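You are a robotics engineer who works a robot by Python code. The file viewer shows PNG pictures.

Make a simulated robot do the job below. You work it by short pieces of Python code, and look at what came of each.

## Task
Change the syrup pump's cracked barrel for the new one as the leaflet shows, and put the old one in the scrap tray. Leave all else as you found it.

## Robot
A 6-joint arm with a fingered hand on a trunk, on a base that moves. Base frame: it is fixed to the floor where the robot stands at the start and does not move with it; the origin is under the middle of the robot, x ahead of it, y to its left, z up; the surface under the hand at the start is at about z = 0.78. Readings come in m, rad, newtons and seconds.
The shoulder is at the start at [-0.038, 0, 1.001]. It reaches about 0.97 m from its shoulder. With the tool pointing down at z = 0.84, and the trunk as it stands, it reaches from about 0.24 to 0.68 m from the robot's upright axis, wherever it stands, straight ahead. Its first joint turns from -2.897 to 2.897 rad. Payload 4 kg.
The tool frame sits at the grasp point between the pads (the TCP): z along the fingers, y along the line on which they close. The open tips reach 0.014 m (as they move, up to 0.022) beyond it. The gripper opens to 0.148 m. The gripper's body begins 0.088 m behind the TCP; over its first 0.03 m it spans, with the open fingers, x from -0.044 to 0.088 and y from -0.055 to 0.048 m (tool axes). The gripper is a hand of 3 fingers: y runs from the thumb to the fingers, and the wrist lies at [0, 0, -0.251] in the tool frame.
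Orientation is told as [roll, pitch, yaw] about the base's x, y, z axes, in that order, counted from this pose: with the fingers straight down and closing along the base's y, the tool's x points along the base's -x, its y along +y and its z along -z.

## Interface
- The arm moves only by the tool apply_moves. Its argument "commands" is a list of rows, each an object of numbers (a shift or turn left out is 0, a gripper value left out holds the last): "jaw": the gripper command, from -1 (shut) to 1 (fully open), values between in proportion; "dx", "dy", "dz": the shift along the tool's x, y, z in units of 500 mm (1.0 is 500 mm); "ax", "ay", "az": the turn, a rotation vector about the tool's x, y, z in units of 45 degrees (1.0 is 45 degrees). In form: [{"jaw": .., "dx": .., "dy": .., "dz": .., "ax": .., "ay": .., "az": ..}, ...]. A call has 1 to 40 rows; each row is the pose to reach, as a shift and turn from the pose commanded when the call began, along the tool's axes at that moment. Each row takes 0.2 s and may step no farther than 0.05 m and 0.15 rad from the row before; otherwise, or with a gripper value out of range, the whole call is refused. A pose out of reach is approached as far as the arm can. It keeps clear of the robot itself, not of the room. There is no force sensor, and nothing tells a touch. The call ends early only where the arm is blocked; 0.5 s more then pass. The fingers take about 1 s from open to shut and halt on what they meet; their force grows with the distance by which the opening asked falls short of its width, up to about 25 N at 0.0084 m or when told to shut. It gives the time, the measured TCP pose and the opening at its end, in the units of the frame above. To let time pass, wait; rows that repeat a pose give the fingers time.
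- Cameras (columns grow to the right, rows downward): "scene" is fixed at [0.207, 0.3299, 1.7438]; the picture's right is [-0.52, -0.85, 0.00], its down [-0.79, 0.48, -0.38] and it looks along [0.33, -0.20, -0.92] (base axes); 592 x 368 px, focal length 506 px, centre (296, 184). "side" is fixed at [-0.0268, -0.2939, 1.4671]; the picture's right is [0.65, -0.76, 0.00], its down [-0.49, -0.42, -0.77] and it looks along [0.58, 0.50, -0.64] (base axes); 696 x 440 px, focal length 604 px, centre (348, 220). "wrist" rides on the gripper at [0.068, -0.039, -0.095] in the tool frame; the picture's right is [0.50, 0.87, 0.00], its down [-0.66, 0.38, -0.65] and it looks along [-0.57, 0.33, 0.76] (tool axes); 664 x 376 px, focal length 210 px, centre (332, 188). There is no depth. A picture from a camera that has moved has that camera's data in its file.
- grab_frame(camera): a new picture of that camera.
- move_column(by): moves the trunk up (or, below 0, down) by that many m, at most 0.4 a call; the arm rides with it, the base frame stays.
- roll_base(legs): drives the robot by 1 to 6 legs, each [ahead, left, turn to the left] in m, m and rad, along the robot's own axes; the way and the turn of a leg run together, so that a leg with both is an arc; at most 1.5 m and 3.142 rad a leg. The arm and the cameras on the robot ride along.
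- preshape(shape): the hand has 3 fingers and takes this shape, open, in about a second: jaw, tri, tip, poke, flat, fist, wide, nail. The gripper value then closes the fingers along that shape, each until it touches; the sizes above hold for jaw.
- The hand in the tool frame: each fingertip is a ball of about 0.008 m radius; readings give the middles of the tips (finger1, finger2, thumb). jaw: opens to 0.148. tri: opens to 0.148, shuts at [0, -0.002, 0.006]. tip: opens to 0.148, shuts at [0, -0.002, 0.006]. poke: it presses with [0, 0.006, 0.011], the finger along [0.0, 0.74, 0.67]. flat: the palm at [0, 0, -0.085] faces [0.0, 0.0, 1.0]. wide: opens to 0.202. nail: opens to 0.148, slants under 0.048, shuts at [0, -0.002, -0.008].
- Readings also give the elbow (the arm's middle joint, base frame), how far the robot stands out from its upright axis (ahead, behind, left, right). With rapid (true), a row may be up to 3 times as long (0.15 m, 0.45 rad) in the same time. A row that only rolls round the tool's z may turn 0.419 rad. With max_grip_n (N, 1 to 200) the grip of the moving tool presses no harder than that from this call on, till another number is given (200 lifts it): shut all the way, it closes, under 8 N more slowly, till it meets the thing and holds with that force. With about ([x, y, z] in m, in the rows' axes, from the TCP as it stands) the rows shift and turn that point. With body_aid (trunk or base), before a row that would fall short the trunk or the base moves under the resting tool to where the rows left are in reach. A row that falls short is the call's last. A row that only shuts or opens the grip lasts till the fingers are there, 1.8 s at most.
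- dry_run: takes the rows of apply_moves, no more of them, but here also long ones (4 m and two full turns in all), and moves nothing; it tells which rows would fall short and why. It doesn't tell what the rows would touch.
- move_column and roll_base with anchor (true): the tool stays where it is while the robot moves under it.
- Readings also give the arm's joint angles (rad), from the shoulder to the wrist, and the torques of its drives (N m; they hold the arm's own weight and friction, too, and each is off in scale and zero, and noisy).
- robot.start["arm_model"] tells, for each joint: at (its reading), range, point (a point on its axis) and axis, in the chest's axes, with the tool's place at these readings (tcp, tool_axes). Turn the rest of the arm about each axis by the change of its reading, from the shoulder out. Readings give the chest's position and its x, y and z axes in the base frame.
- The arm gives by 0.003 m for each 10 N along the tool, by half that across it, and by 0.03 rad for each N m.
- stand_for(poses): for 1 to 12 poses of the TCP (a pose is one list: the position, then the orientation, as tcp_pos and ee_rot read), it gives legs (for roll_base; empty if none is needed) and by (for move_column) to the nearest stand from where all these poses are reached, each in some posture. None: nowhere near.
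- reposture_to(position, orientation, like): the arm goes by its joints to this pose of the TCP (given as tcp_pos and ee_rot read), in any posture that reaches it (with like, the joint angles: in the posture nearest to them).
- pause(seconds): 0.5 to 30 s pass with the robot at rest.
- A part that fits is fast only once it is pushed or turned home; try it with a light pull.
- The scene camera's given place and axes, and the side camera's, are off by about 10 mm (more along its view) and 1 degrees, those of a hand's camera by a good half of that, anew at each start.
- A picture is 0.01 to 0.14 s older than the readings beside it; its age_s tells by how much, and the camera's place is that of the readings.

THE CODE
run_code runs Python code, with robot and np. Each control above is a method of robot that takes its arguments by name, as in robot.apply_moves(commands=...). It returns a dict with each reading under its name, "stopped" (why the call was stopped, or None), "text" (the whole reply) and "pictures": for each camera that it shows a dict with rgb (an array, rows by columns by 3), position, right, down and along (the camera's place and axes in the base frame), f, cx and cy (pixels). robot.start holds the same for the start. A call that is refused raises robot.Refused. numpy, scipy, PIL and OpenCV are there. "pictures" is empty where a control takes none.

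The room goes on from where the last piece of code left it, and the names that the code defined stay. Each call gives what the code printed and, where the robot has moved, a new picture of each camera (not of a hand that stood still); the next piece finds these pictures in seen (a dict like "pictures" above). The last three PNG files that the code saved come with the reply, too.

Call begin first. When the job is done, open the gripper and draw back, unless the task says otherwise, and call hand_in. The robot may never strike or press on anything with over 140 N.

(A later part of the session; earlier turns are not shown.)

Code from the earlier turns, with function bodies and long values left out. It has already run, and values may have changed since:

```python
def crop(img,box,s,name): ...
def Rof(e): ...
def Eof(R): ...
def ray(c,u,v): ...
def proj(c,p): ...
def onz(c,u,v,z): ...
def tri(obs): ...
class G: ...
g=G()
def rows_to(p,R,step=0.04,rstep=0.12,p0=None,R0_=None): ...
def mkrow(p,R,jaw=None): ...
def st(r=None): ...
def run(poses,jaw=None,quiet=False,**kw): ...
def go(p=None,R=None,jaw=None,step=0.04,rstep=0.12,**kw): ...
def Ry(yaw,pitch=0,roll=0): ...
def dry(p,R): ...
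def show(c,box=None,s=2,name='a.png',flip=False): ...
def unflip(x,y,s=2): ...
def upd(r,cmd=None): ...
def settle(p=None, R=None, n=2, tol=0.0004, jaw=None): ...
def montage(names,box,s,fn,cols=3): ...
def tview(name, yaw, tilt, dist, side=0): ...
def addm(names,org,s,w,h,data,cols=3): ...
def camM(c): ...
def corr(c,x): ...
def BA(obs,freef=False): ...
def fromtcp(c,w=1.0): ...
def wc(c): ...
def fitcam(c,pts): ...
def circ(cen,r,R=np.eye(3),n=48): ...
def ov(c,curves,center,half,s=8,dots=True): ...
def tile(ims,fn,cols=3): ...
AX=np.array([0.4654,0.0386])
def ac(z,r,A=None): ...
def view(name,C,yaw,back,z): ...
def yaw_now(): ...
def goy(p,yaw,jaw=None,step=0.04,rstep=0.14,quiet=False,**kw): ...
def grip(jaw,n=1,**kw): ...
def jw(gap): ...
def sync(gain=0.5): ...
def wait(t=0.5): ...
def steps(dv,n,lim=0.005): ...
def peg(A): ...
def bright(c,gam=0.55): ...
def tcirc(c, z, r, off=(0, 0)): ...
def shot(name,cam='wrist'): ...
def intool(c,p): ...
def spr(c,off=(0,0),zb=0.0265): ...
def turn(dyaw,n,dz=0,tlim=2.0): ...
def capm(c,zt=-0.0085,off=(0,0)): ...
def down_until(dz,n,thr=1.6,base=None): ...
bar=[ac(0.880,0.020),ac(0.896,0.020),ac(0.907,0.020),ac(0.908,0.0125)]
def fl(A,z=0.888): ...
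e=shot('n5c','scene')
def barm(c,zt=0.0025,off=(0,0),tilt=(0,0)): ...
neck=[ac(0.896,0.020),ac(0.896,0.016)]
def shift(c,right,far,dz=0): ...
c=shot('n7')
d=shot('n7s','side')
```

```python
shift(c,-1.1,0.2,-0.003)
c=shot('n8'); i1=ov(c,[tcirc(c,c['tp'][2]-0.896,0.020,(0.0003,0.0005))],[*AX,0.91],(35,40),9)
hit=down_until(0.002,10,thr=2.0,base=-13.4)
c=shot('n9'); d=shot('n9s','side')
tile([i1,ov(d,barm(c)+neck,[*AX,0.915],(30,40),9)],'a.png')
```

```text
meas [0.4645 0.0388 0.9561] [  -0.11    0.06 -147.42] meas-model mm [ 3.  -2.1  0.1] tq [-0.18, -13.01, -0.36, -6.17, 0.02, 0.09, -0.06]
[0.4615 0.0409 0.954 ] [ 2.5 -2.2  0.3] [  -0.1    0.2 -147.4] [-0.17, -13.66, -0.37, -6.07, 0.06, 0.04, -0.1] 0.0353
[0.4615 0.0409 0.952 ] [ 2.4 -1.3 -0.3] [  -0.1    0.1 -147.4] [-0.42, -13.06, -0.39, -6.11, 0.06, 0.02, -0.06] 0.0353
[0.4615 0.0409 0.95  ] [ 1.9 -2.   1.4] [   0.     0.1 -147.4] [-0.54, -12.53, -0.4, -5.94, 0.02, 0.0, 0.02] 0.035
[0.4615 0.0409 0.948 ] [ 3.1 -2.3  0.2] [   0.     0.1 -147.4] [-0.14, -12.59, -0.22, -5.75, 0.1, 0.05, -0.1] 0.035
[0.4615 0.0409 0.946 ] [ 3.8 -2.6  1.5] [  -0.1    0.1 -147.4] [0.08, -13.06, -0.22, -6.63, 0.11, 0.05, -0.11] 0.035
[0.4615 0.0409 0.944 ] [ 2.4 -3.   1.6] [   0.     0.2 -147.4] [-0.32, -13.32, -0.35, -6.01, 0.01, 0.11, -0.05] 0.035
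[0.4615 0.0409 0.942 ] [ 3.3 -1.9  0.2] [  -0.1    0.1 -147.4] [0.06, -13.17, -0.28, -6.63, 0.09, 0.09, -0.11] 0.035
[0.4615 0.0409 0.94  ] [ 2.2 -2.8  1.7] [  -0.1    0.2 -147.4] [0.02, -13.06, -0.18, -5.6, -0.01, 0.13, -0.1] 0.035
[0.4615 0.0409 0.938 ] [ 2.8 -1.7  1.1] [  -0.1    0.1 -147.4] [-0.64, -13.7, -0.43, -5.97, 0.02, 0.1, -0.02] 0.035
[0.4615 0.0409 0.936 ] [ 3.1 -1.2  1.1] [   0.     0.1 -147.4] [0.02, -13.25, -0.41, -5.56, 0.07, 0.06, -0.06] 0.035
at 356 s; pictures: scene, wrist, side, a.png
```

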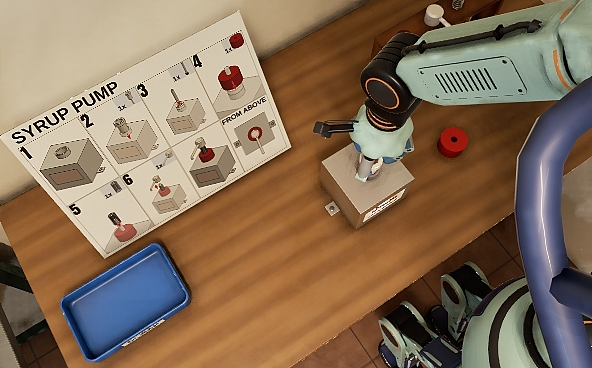

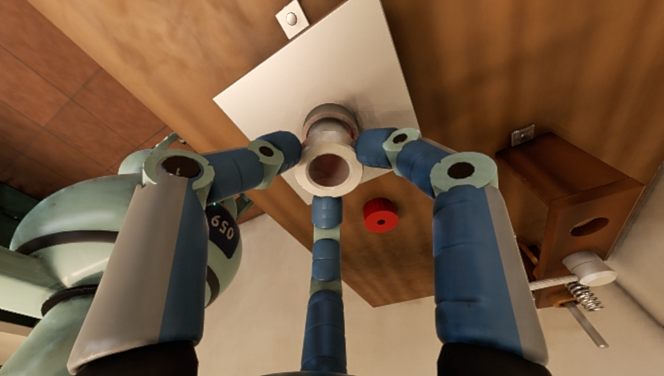

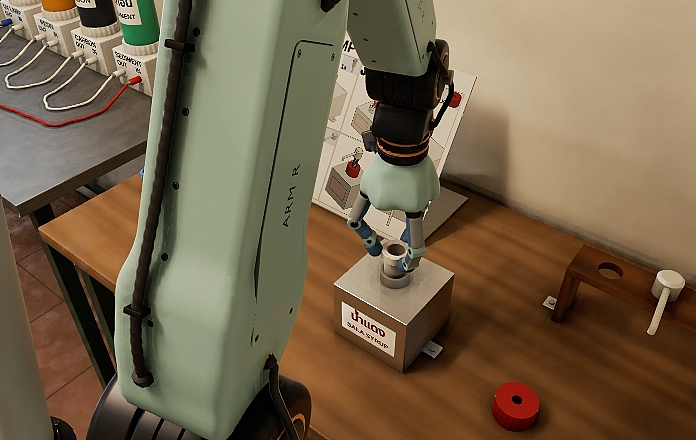

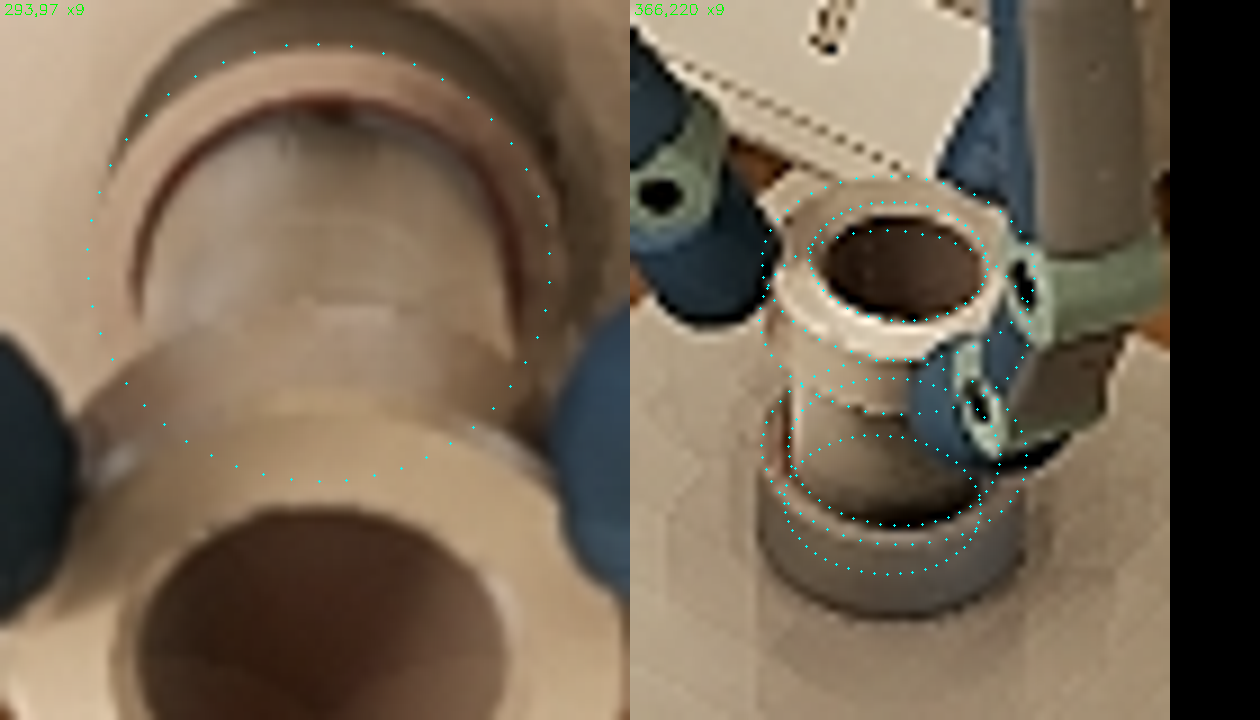

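```python
sync(0.7)
go([g.p[0]+0.0007,g.p[1],0.916],step=0.004); wait()
hit=down_until(0.001,10,thr=2.5,base=-14.2)
c=shot('n10'); d=shot('n10s','side')
tile([ov(c,bar,[*AX,0.90],(45,45),8),ov(d,bar,[*AX,0.90],(30,30),12)],'a.png')
```

```text
t 357.8 tcp [0.4641 0.0404 0.9162] rot [   0.     0.1 -147.4] gap 0.035 q [-0.288, 0.171, 0.0, 2.169, -0.077, 0.642, 1.351] stop None
   meas [0.4641 0.0404 0.9162] [   0.      0.06 -147.42] meas-model mm [-0.3  0.3  0.2] tq [-0.23, -14.38, -0.5, -5.76, 0.09, 0.02, -0.07]
[0.4644 0.0401 0.915 ] [ 1.  -0.2 -0.4] [   0.     0.1 -147.4] [-1.11, -14.0, -0.33, -6.37, 0.19, -0.17, -0.03] 0.035
[0.4644 0.0401 0.914 ] [ 0.9 -0.6  0. ] [   0.     0.1 -147.4] [-0.44, -14.02, -0.37, -5.91, 0.36, 0.18, -0.09] 0.035
[0.4644 0.0401 0.913 ] [ 0.8  0.4 -0.7] [   0.     0.1 -147.4] [-1.26, -14.45, -0.44, -6.17, 0.33, -0.22, -0.05] 0.035
[0.4644 0.0401 0.912 ] [ 0.4 -0.8  0.2] [   0.     0.1 -147.4] [-0.44, -13.85, -0.25, -5.84, 0.2, -0.18, -0.1] 0.035
[0.4644 0.0401 0.911 ] [ 1.7 -0.2 -0.6] [   0.     0.1 -147.4] [-0.06, -13.03, -0.15, -5.15, 0.06, -0.16, -0.09] 0.035
[0.4644 0.0401 0.91  ] [ 1.7 -0.1  0. ] [   0.     0.2 -147.4] [-0.06, -12.39, -0.46, -4.64, 0.07, 0.07, -0.11] 0.035
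[0.4644 0.0401 0.909 ] [ 1.7 -0.1  0.9] [   0.     0.2 -147.4] [-0.1, -11.31, -0.53, -4.29, 0.0, -0.1, 0.0] 0.0355
contact
at 362 s; pictures: scene, wrist, side, a.png
```

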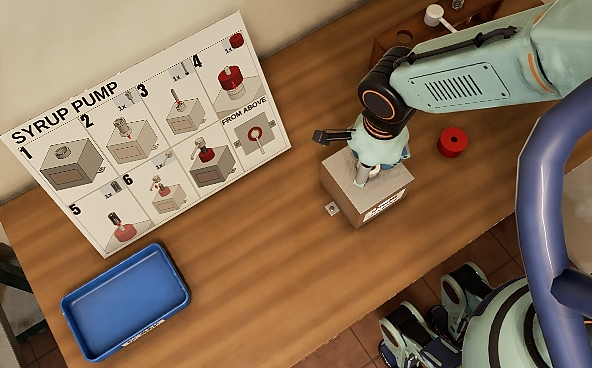

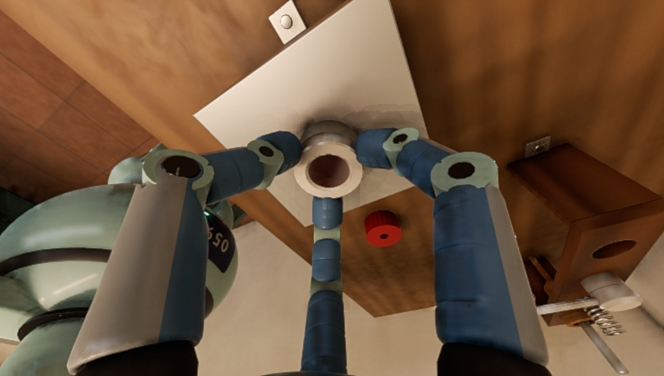

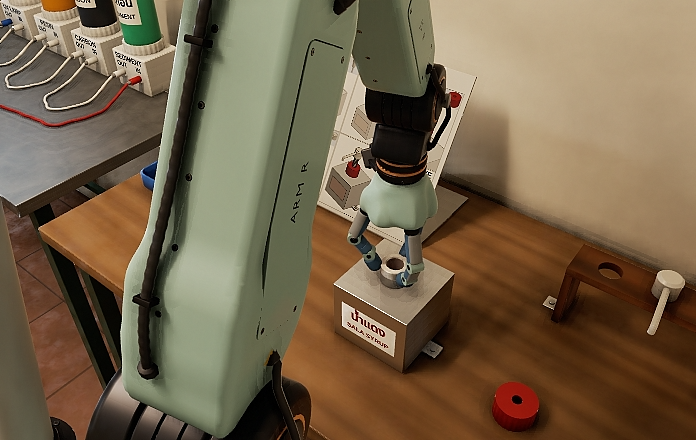

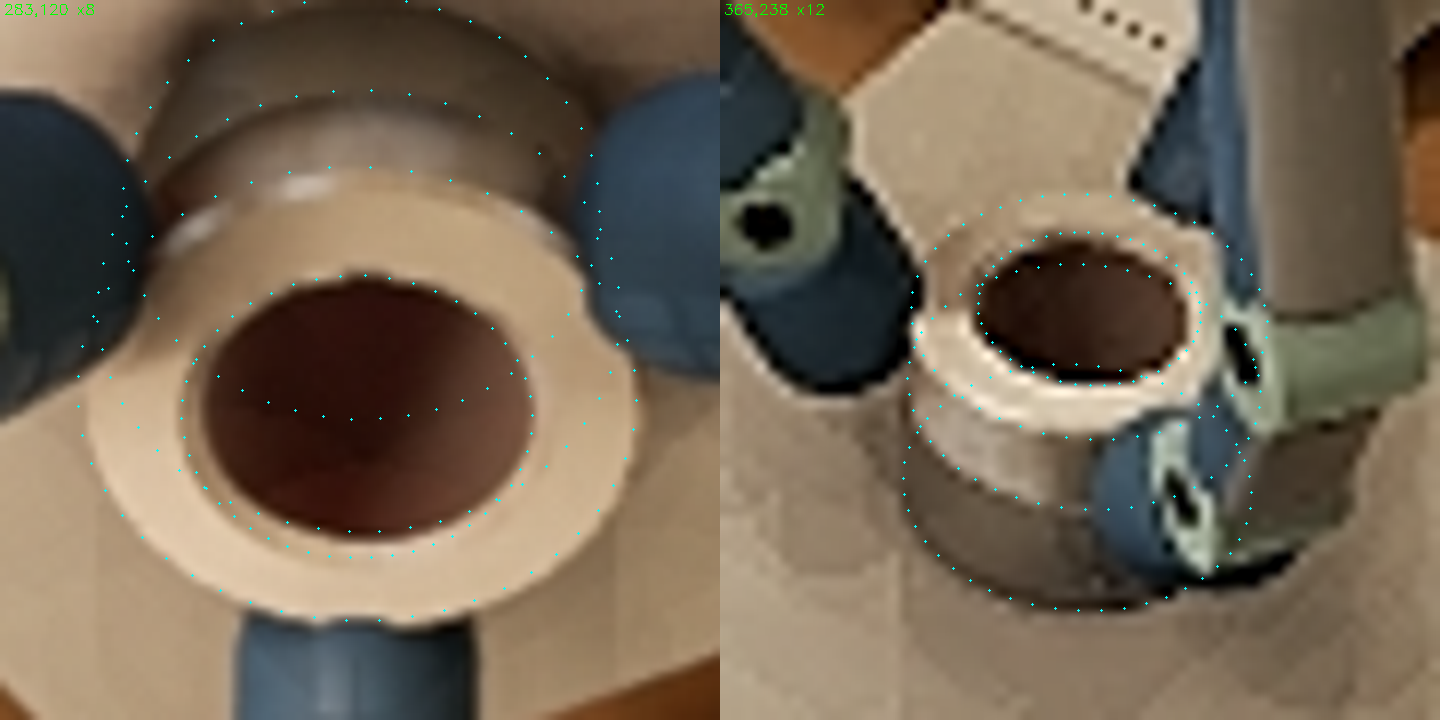

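```python
go(g.p+[0.0005,-0.0003,0.001]); grip(jw(0.042),2); grip(jw(0.058),2)
go(g.p+[0,0,0.04],step=0.015); c0=shot('n11'); d0=shot('n11s','side')
go(g.p+[0,0,0.07]); grip(jw(0.036))
HB=np.array([0.6728,-0.3848])
goy([*HB,1.02],-117.4); go([*HB,0.985]); wait(); sync(0.5)
c=shot('q0'); print(c['tp'])
tile([ov(c0,bar,[*AX,0.90],(35,40),7),ov(d0,bar,[*AX,0.90],(30,30),9),ov(bright(c,0.8),fl(HB)+[ac(0.9565,0.006,HB)],[*HB,0.925],(35,50),7)],'a.png')
```

```text
t 362.0 tcp [0.4661 0.04   0.9101] rot [   0.     0.2 -147.4] gap 0.0356 q [-0.288, 0.183, 0.0, 2.173, -0.079, 0.625, 1.353] stop None
jaw -0.432 gap 0.0411 tips [[0.0253, 0.0149, 0.0053], [-0.0241, 0.0136, 0.006], [0.0004, -0.0275, 0.0058]] None
jaw -0.216 gap 0.0584 tips [[0.0315, 0.018, 0.0057], [-0.0324, 0.0186, 0.0053], [0.0003, -0.0361, 0.0061]] None
t 365.0 tcp [0.466  0.0383 0.9495] rot [   0.     0.2 -147.4] gap 0.0584 q [-0.291, 0.103, 0.0, 2.14, -0.068, 0.738, 1.342] stop None
t 365.8 tcp [0.463  0.0414 1.0196] rot [   0.     0.2 -147.4] gap 0.0584 q [-0.307, -0.014, 0.0, 2.058, -0.059, 0.937, 1.344] stop None
jaw -0.514 gap 0.0337 tips [[0.0165, 0.0102, 0.0036], [-0.0173, 0.0102, 0.0029], [-0.0005, -0.0214, 0.004]] None
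t 370.0 tcp [ 0.6753 -0.3867  1.0183] rot [   0.     0.1 -117.5] gap 0.036 q [0.525, 0.785, 0.0, 0.759, 0.086, 1.454, -0.049] stop None
t 370.6 tcp [ 0.6727 -0.3844  0.9826] rot [   0.1    0.  -117.5] gap 0.036 q [0.52, 0.782, 0.0, 0.866, 0.086, 1.347, -0.051] stop None
   meas [ 0.6726 -0.3845  0.983 ] [   0.29    0.11 -117.51] meas-model mm [-0.2  0.3 -2. ] tq [2.17, -25.89, -0.54, -8.12, 0.07, 0.12, -0.07]
[ 0.6737 -0.3844  0.9833]
at 371 s; pictures: scene, wrist, side, a.png
```

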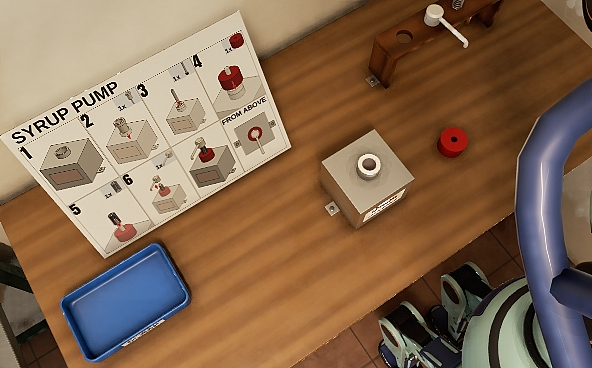

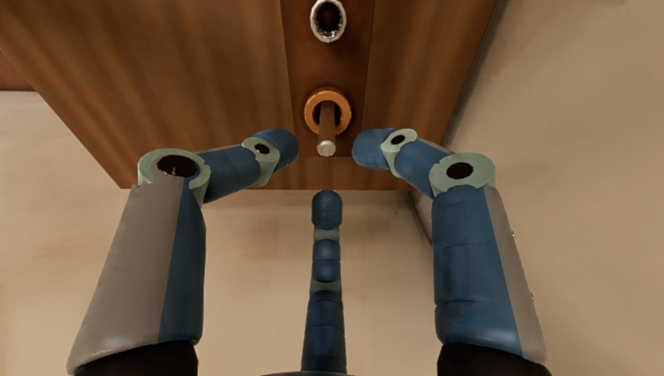

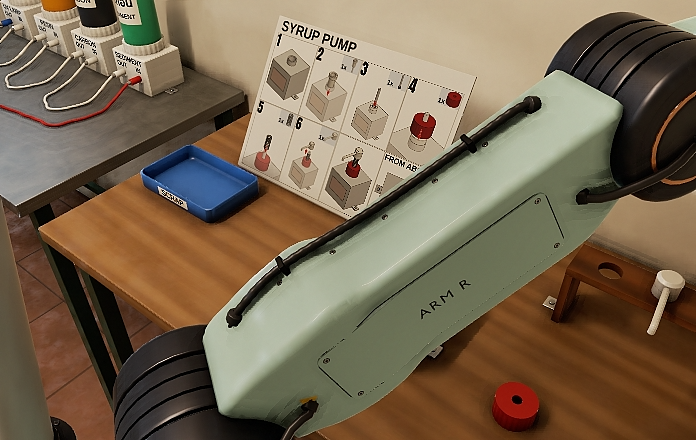

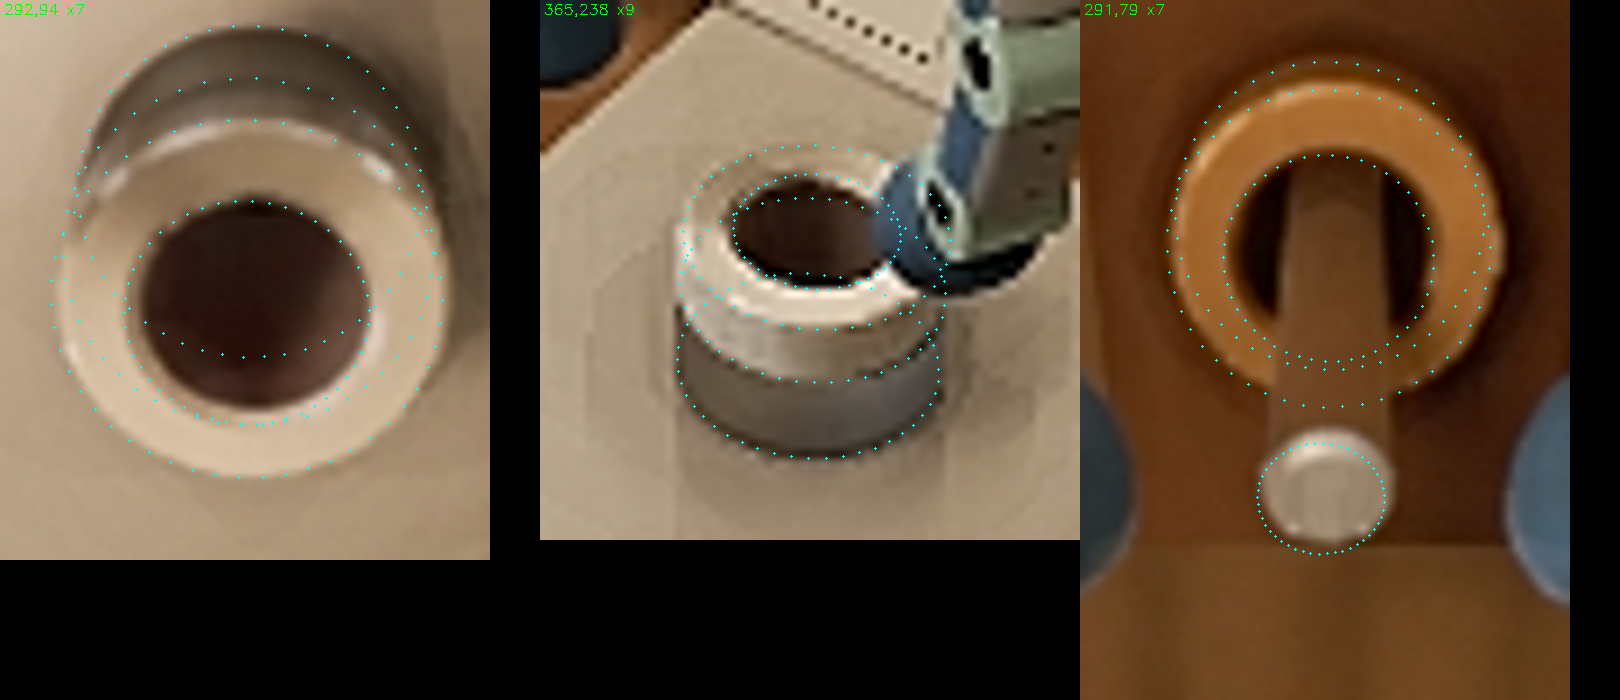

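```python
go([HB[0]+0.0003,HB[1]+0.0006,0.946],step=0.01); wait()
c=shot('q1'); print(c['tp'])
def rodm(c,ztop,off=(0,0)): return [tcirc(c,ztop+0.001,0.006,off),tcirc(c,c['tp'][2]-0.900,0.013,off),tcirc(c,c['tp'][2]-0.899,0.020,off)]
tile([ov(bright(c,0.8),rodm(c,c['tp'][2]-0.9565),[*HB,0.932],(35,52),9)],'a.png')
```

```text
t 372.2 tcp [ 0.6731 -0.3829  0.9467] rot [   0.2    0.1 -117.5] gap 0.036 q [0.515, 0.803, 0.0, 0.934, 0.087, 1.258, -0.052] stop None
   meas [ 0.6732 -0.3829  0.947 ] [   0.29    0.11 -117.51] meas-model mm [0.1 1.3 1. ] tq [2.26, -25.99, -0.17, -7.98, 0.02, 0.08, -0.04]
[ 0.673  -0.3835  0.9475]
at 373 s; pictures: scene, wrist, side, a.png
```

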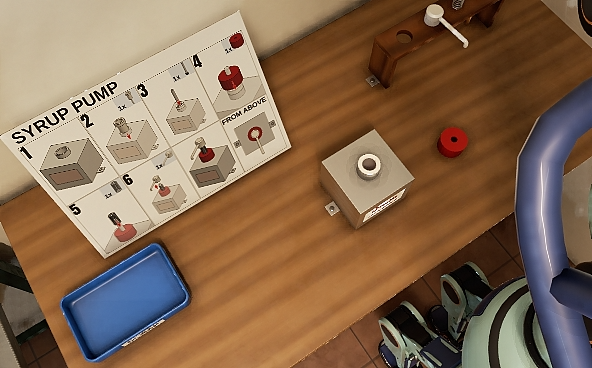

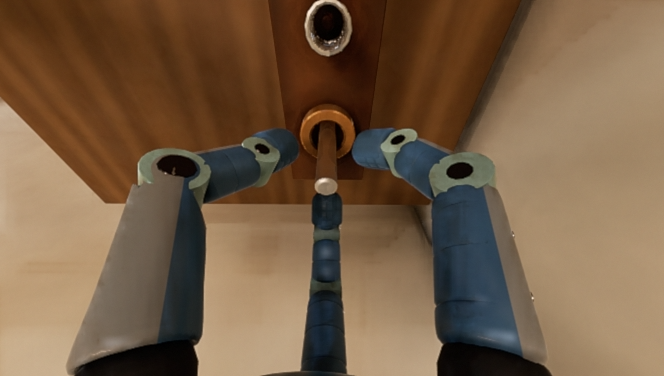

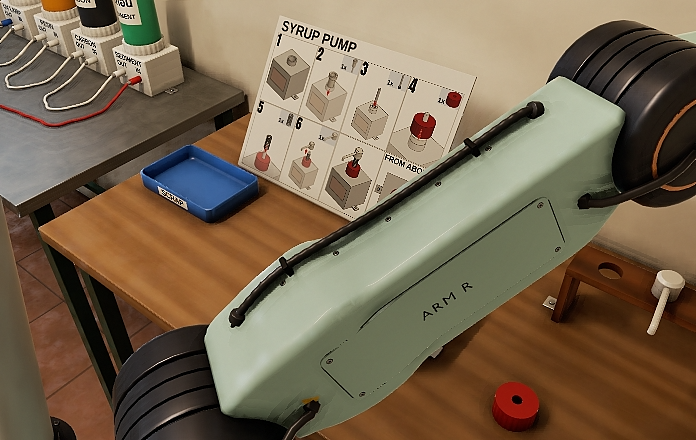

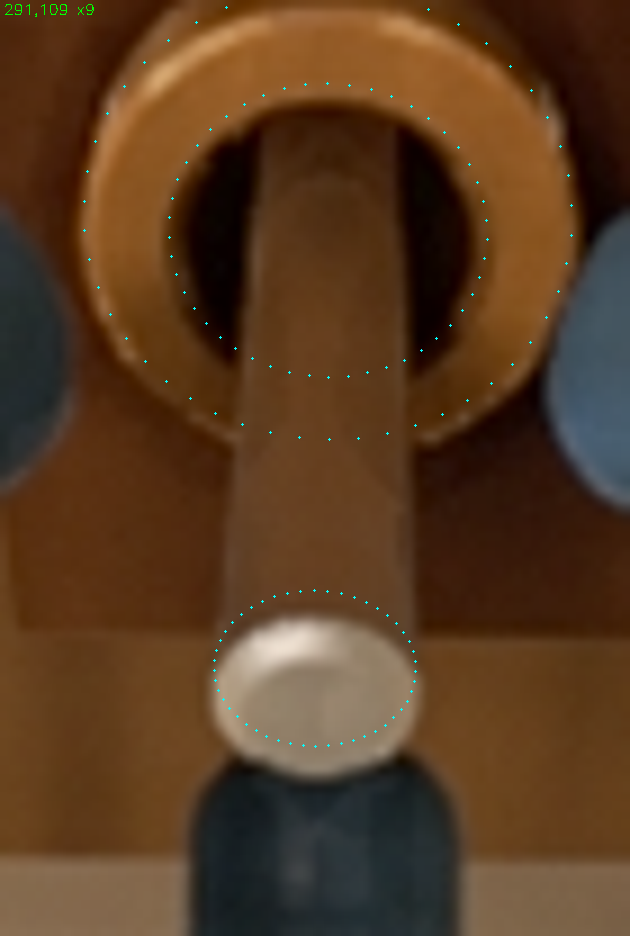

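```python
shift(c,0,0.9,0)
grip(jw(0.02),2); grip(-1,2,max_grip_n=14); wait()
c0=shot('q2')
go(g.p+[0,0,0.02],step=0.004); c1=shot('q3')
tile([ov(bright(c0,0.8),rodm(c0,-0.0105),[*HB,0.932],(40,55),7),ov(bright(c1,0.8),rodm(c1,-0.0105),[*HB,0.94],(40,55),7)],'a.png')
```

```text
meas [ 0.6736 -0.3848  0.9462] [   0.29    0.11 -117.51] meas-model mm [0.5 0.3 0.2] tq [1.82, -26.04, -0.46, -8.02, 0.05, 0.07, -0.1]
jaw -0.73 gap 0.0192 tips [[0.0148, 0.0095, 0.0068], [-0.0151, 0.0084, 0.0059], [-0.0007, -0.0182, 0.0061]] None
jaw -1 gap 0.0085 tips [[0.0102, 0.0046, 0.0054], [-0.0088, 0.0041, 0.0056], [0.0002, -0.0121, 0.0053]] None
   meas [ 0.6737 -0.3849  0.9458] [   0.29    0.11 -117.51] meas-model mm [ 0.6  0.2 -0.2] tq [2.25, -26.06, -0.49, -7.98, 0.0, 0.11, -0.06]
t 378.3 tcp [ 0.6747 -0.3853  0.9668] rot [   0.3    0.1 -117.5] gap 0.0085 q [0.518, 0.794, 0.0, 0.89, 0.086, 1.311, -0.051] stop None
at 378 s; pictures: scene, wrist, side, a.png
```

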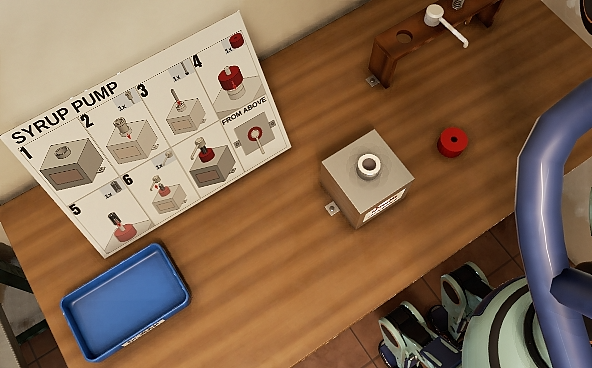

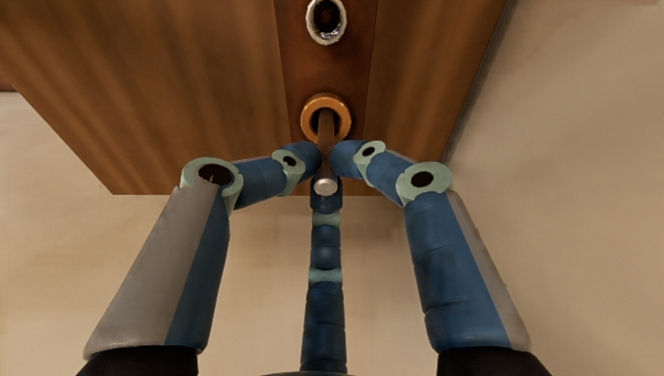

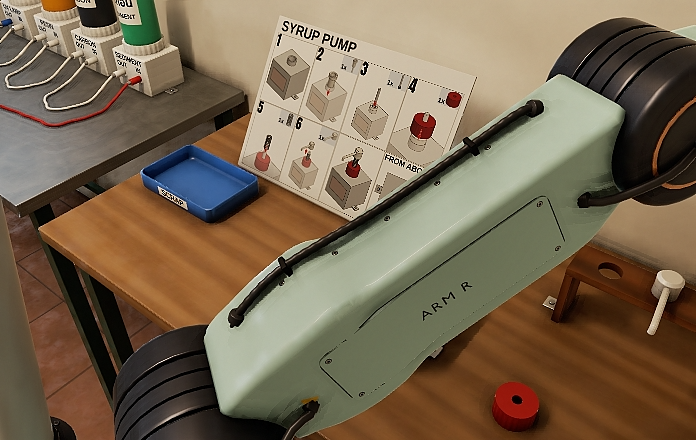

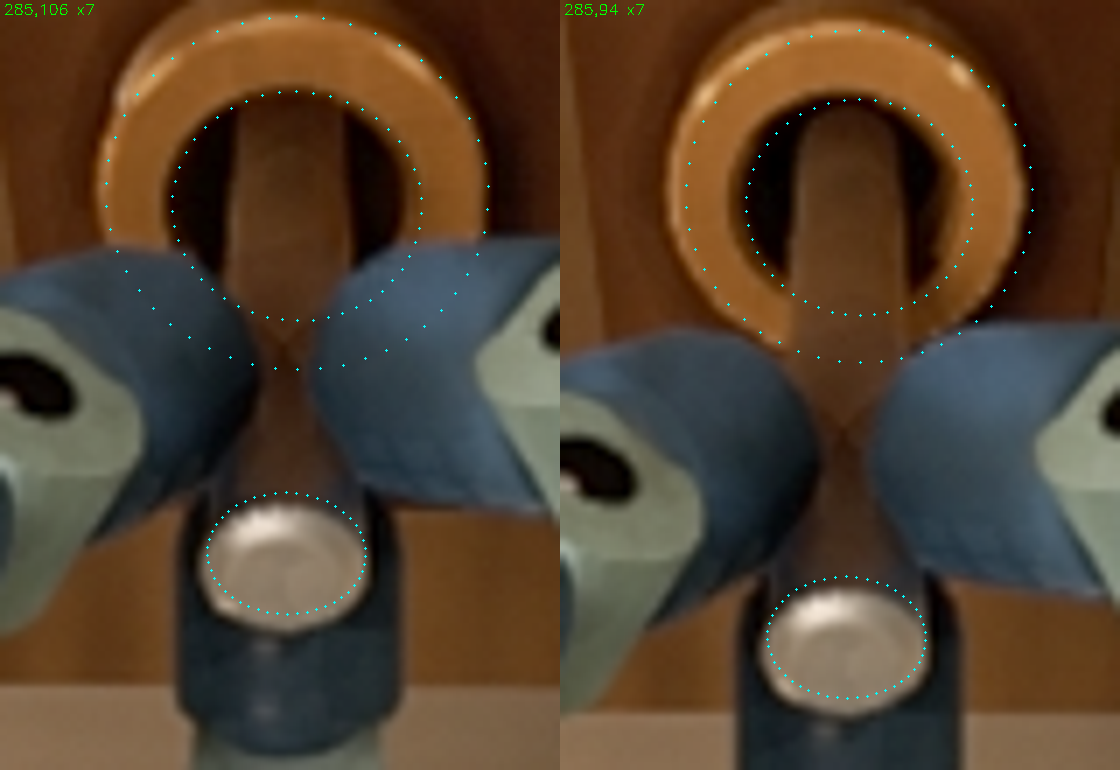

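```python
go(g.p+[-0.001,0.0006,0.015],step=0.004)
go(g.p+[0,0,0.035],step=0.005); wait()
c=shot('q4'); print(c['tp'])
tile([ov(bright(c,0.7),fl(HB),[*HB,0.95],(40,60),8)],'a.png')
```

```text
t 379.4 tcp [ 0.6722 -0.3849  0.9812] rot [   0.3    0.1 -117.5] gap 0.0085 q [0.522, 0.78, 0.0, 0.874, 0.086, 1.34, -0.052] stop None
t 381.0 tcp [ 0.6719 -0.3857  1.0171] rot [   0.3    0.1 -117.5] gap 0.0086 q [0.525, 0.766, 0.0, 0.799, 0.086, 1.429, -0.049] stop None
   meas [ 0.672  -0.3857  1.0168] [   0.29    0.11 -117.51] meas-model mm [-0.1 -1.2  0.8] tq [2.03, -25.57, -0.18, -8.23, 0.06, 0.08, -0.07]
[ 0.6723 -0.3854  1.0171]
at 382 s; pictures: scene, wrist, side, a.png
```

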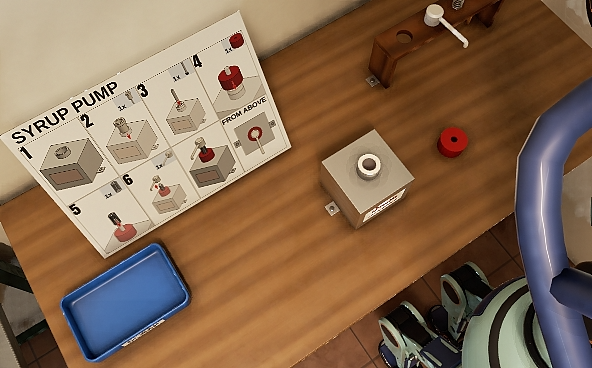

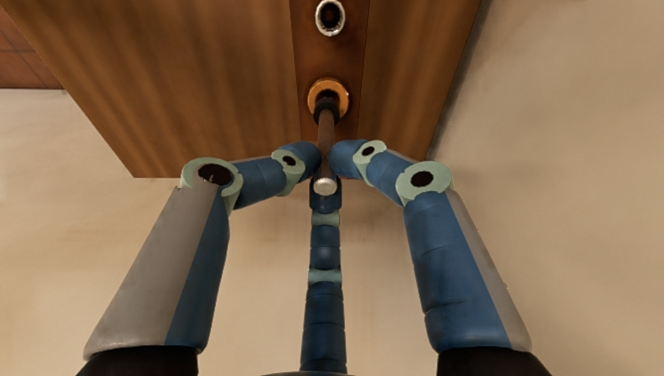

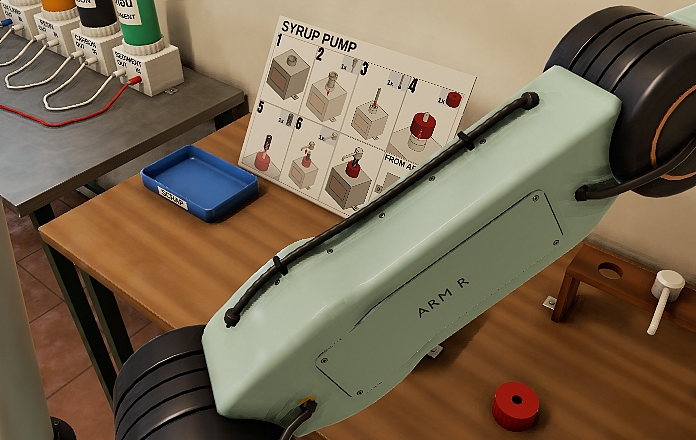

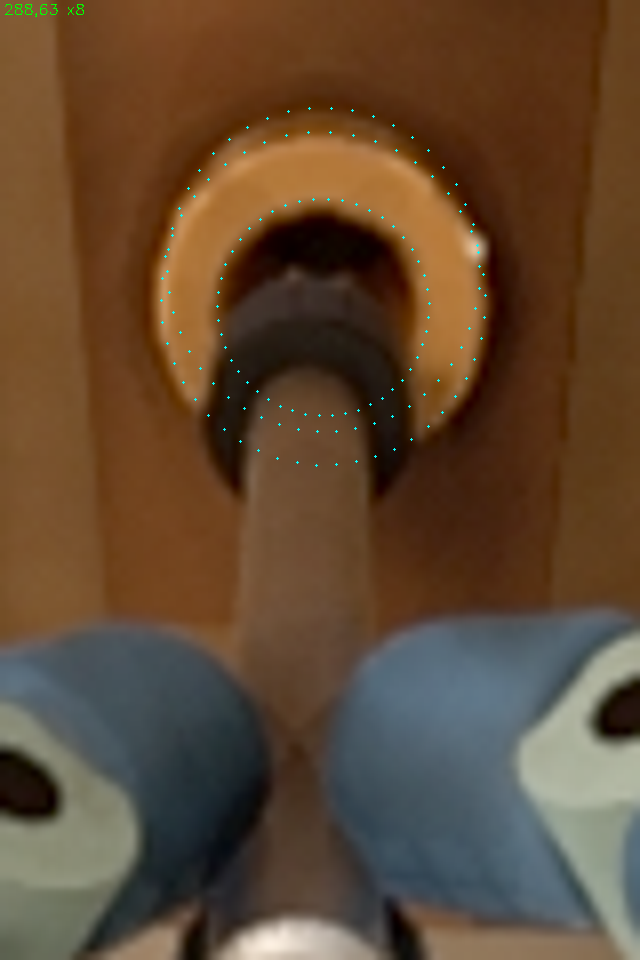

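```python
go([g.p[0],g.p[1],1.055],step=0.015)
goy([*AX,1.055],-147.4,step=0.02); go([*AX,1.025],step=0.01); wait(); sync(0.6)
go([*AX,1.02]); wait()
c=shot('q5'); d=shot('q5s','side'); e=shot('q5c','scene'); print(c['tp'])
def pism(c,off=(0,0),zb=0.092): return [tcirc(c,-0.011,0.006),tcirc(c,zb-0.012,0.0105,off),tcirc(c,zb,0.0105,off)]
bore=[ac(0.908,0.013),ac(0.907,0.020)]
tile([ov(c,pism(c)+bore,c['tp']+[0,0,-0.04],(30,60),8),ov(d,pism(c)+bore,c['tp']+[0,0,-0.075],(25,45),10),ov(e,pism(c)+bore,c['tp']+[0,0,-0.08],(20,30),12)],'a.png')
```

```text
t 382.6 tcp [ 0.6738 -0.3846  1.0585] rot [   0.3    0.  -117.5] gap 0.0086 q [0.531, 0.777, 0.0, 0.661, 0.086, 1.557, -0.042] stop None
t 387.8 tcp [0.466  0.0375 1.054 ] rot [   0.    -0.3 -147.4] gap 0.0085 q [-0.3, -0.049, 0.0, 1.988, -0.058, 1.049, 1.328] stop None
t 388.8 tcp [0.4667 0.0377 1.0259] rot [  -0.1   -0.3 -147.4] gap 0.0082 q [-0.295, -0.014, 0.0, 2.037, -0.056, 0.967, 1.325] stop None
   meas [0.4664 0.0377 1.0259] [  -0.11   -0.29 -147.42] meas-model mm [ 1.  -0.9  0.9] tq [-0.01, -11.5, -0.46, -7.01, 0.05, 0.1, -0.09]
t 389.7 tcp [0.4665 0.0389 1.0201] rot [  -0.2   -0.4 -147.3] gap 0.0082 q [-0.298, -0.007, 0.0, 2.044, -0.058, 0.953, 1.33] stop None
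   meas [0.4664 0.0389 1.0204] [  -0.17   -0.29 -147.31] meas-model mm [1.  0.3 0.4] tq [-0.16, -12.35, -0.31, -7.28, 0.04, 0.05, -0.05]
[0.4656 0.0381 1.0203]
at 390 s; pictures: scene, wrist, side, a.png
```

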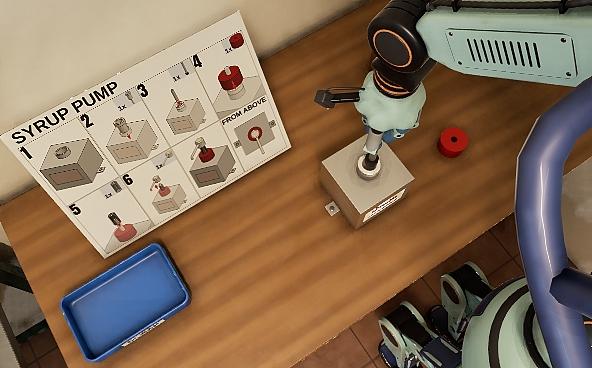

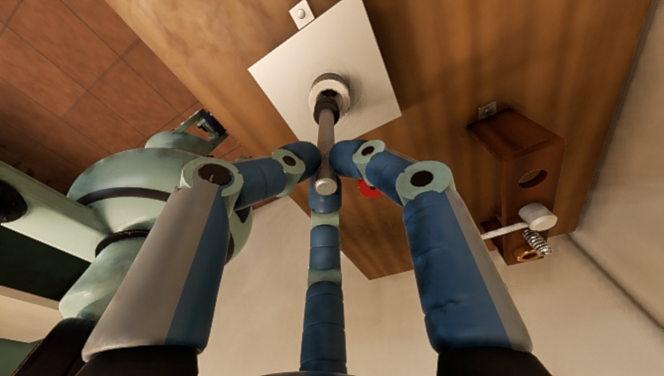

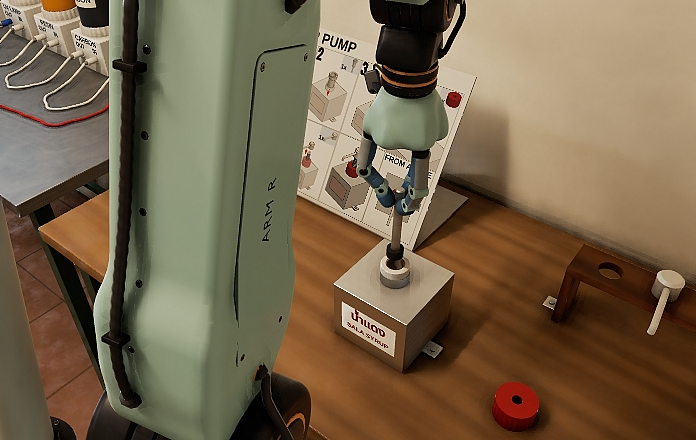

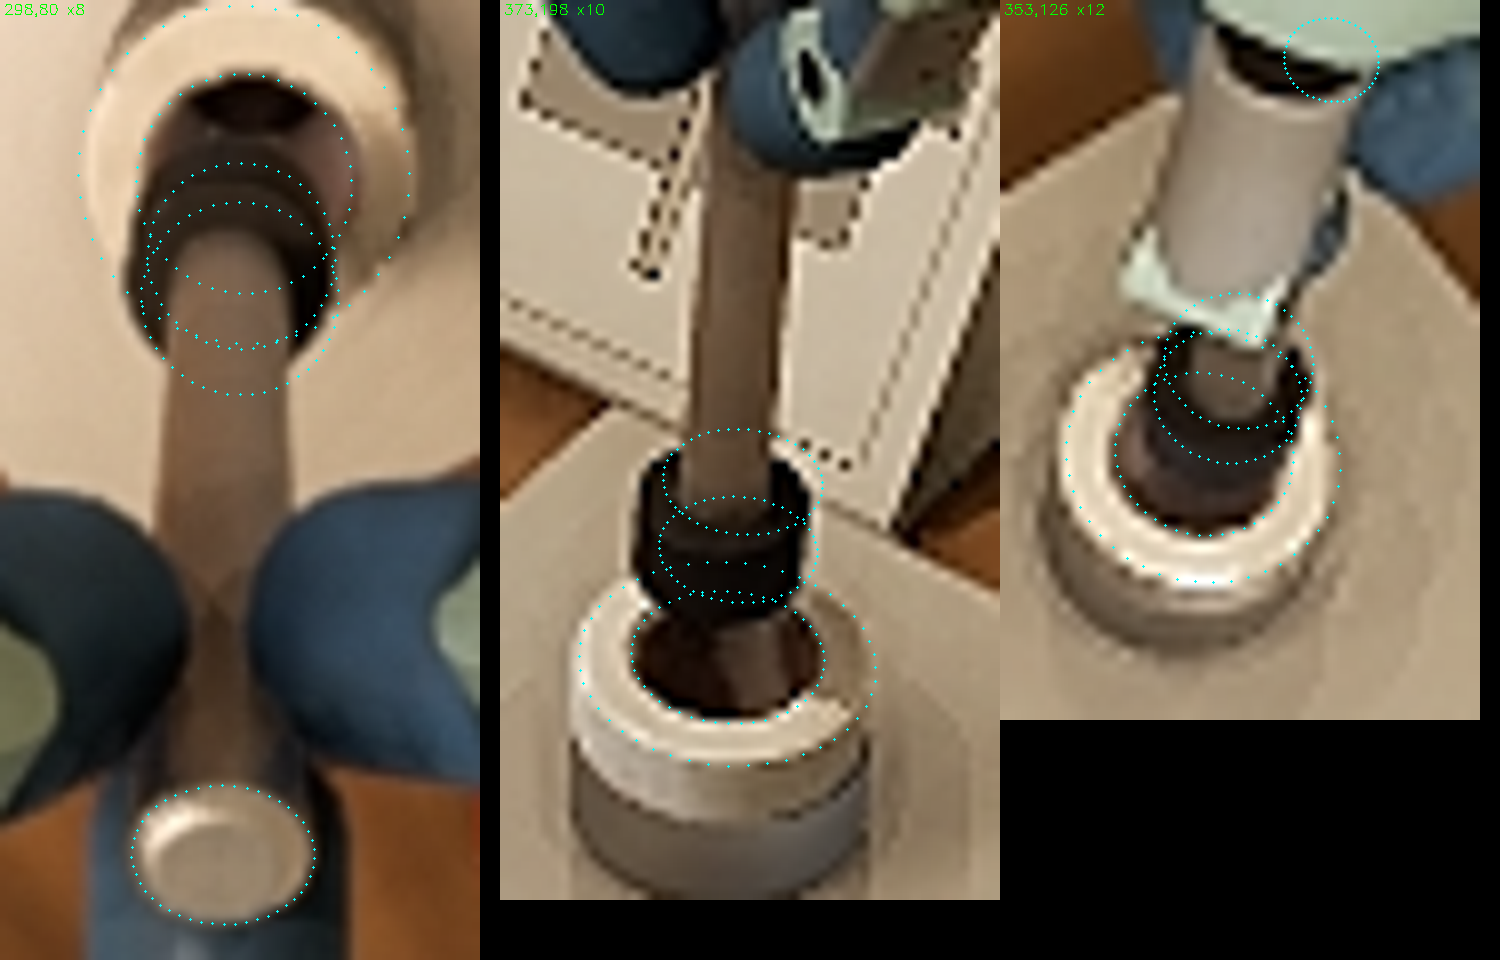

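```python
shift(c,2.2,0.5,-0.011)
c=shot('q6'); d=shot('q6s','side'); e=shot('q6c','scene'); print(c['tp'])
tile([ov(c,[],[*AX,0.912],(22,24),16),ov(d,[],[*AX,0.912],(20,24),14),ov(e,[],[*AX,0.912],(15,18),18)],'a.png')
```

```text
meas [0.4654 0.0373 1.0101] [  -0.17   -0.29 -147.31] meas-model mm [-1.7  0.2  1.1] tq [-0.2, -12.42, -0.24, -7.31, 0.04, 0.1, -0.06]
[0.4653 0.0361 1.0104]
at 391 s; pictures: scene, wrist, side
```

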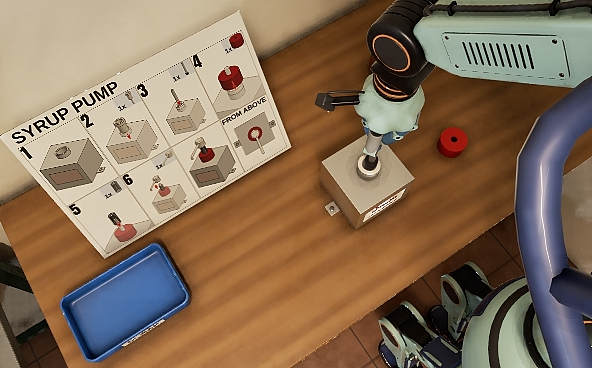

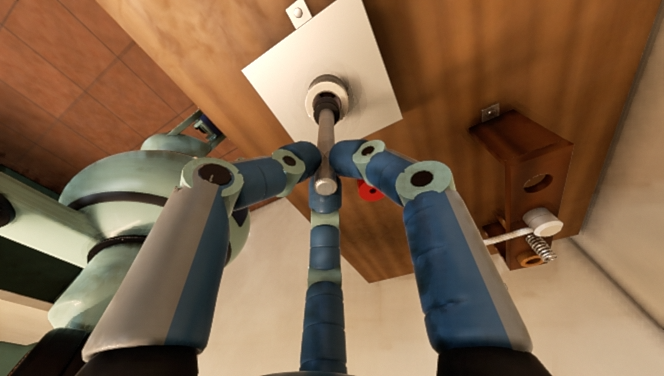

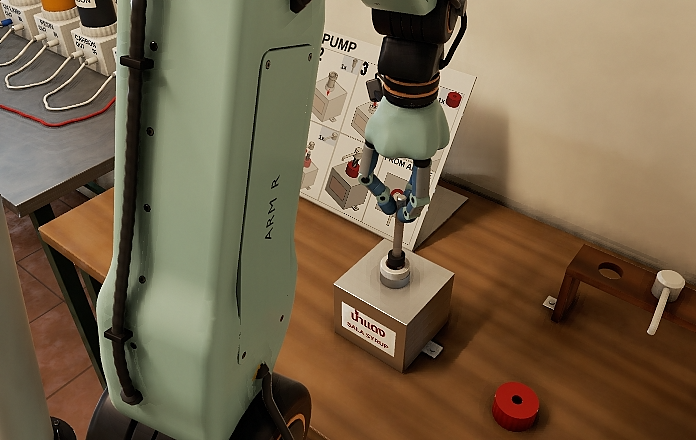

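```python
tile([ov(c,[],[*AX,0.912],(18,22),14),ov(d,[],[*AX,0.912],(18,22),14),ov(e,[],[*AX,0.912],(14,17),18)],'q6.png')
```

```text
at 391 s; pictures: q6.png
```

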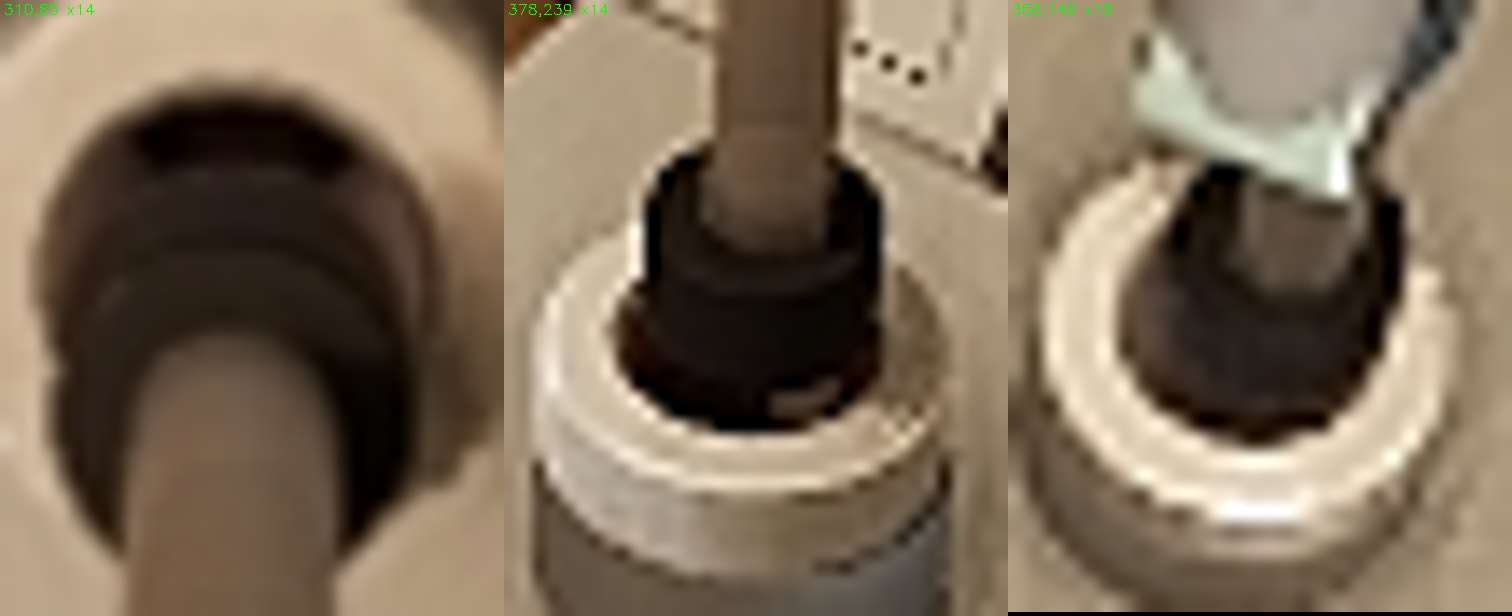

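```python
go(g.p+[0,0.0004,-0.002],quiet=True)
hit=down_until(0.002,8,thr=1.6,base=-12.4)
c=shot('q7'); d=shot('q7s','side')
tile([ov(c,[],[*AX,0.95],(30,60),7),ov(d,[],[*AX,0.94],(25,45),9)],'q7.png')
```

```text
[0.4671 0.0375 1.005 ] [0.7 0.6 0.2] [  -0.2   -0.3 -147.3] [-0.23, -12.5, -0.31, -7.15, 0.01, 0.06, -0.1] 0.0082
[0.4671 0.0375 1.003 ] [-0.5 -0.7  0.6] [  -0.2   -0.3 -147.3] [-0.39, -12.86, -0.46, -7.19, 0.05, 0.08, -0.04] 0.0083
[0.4671 0.0375 1.001 ] [-0.9  0.6  0.1] [  -0.2   -0.3 -147.3] [0.38, -12.42, -0.16, -6.87, 0.08, 0.01, -0.11] 0.0086
[0.4671 0.0375 0.999 ] [-0.3 -0.2 -0. ] [  -0.2   -0.3 -147.3] [-0.29, -12.74, -0.19, -6.85, 0.06, 0.06, -0.12] 0.0087
[0.4671 0.0375 0.997 ] [ 0.1  1.  -1. ] [  -0.2   -0.3 -147.3] [-0.14, -12.66, -0.42, -6.92, 0.02, 0.06, -0.06] 0.0087
[0.4671 0.0375 0.995 ] [-1.2  0.6 -0.3] [  -0.2   -0.3 -147.3] [-0.36, -12.72, -0.34, -6.79, 0.05, 0.09, -0.06] 0.008
[0.4671 0.0375 0.993 ] [-0.5  0.8 -0.2] [  -0.2   -0.3 -147.3] [-0.38, -12.7, -0.28, -6.89, -0.03, 0.1, -0.04] 0.0079
[0.4671 0.0375 0.991 ] [-1.   0.4 -0.1] [  -0.2   -0.3 -147.3] [0.05, -12.63, -0.12, -7.17, 0.06, 0.06, -0.09] 0.0079
at 398 s; pictures: scene, wrist, side, q7.png
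```

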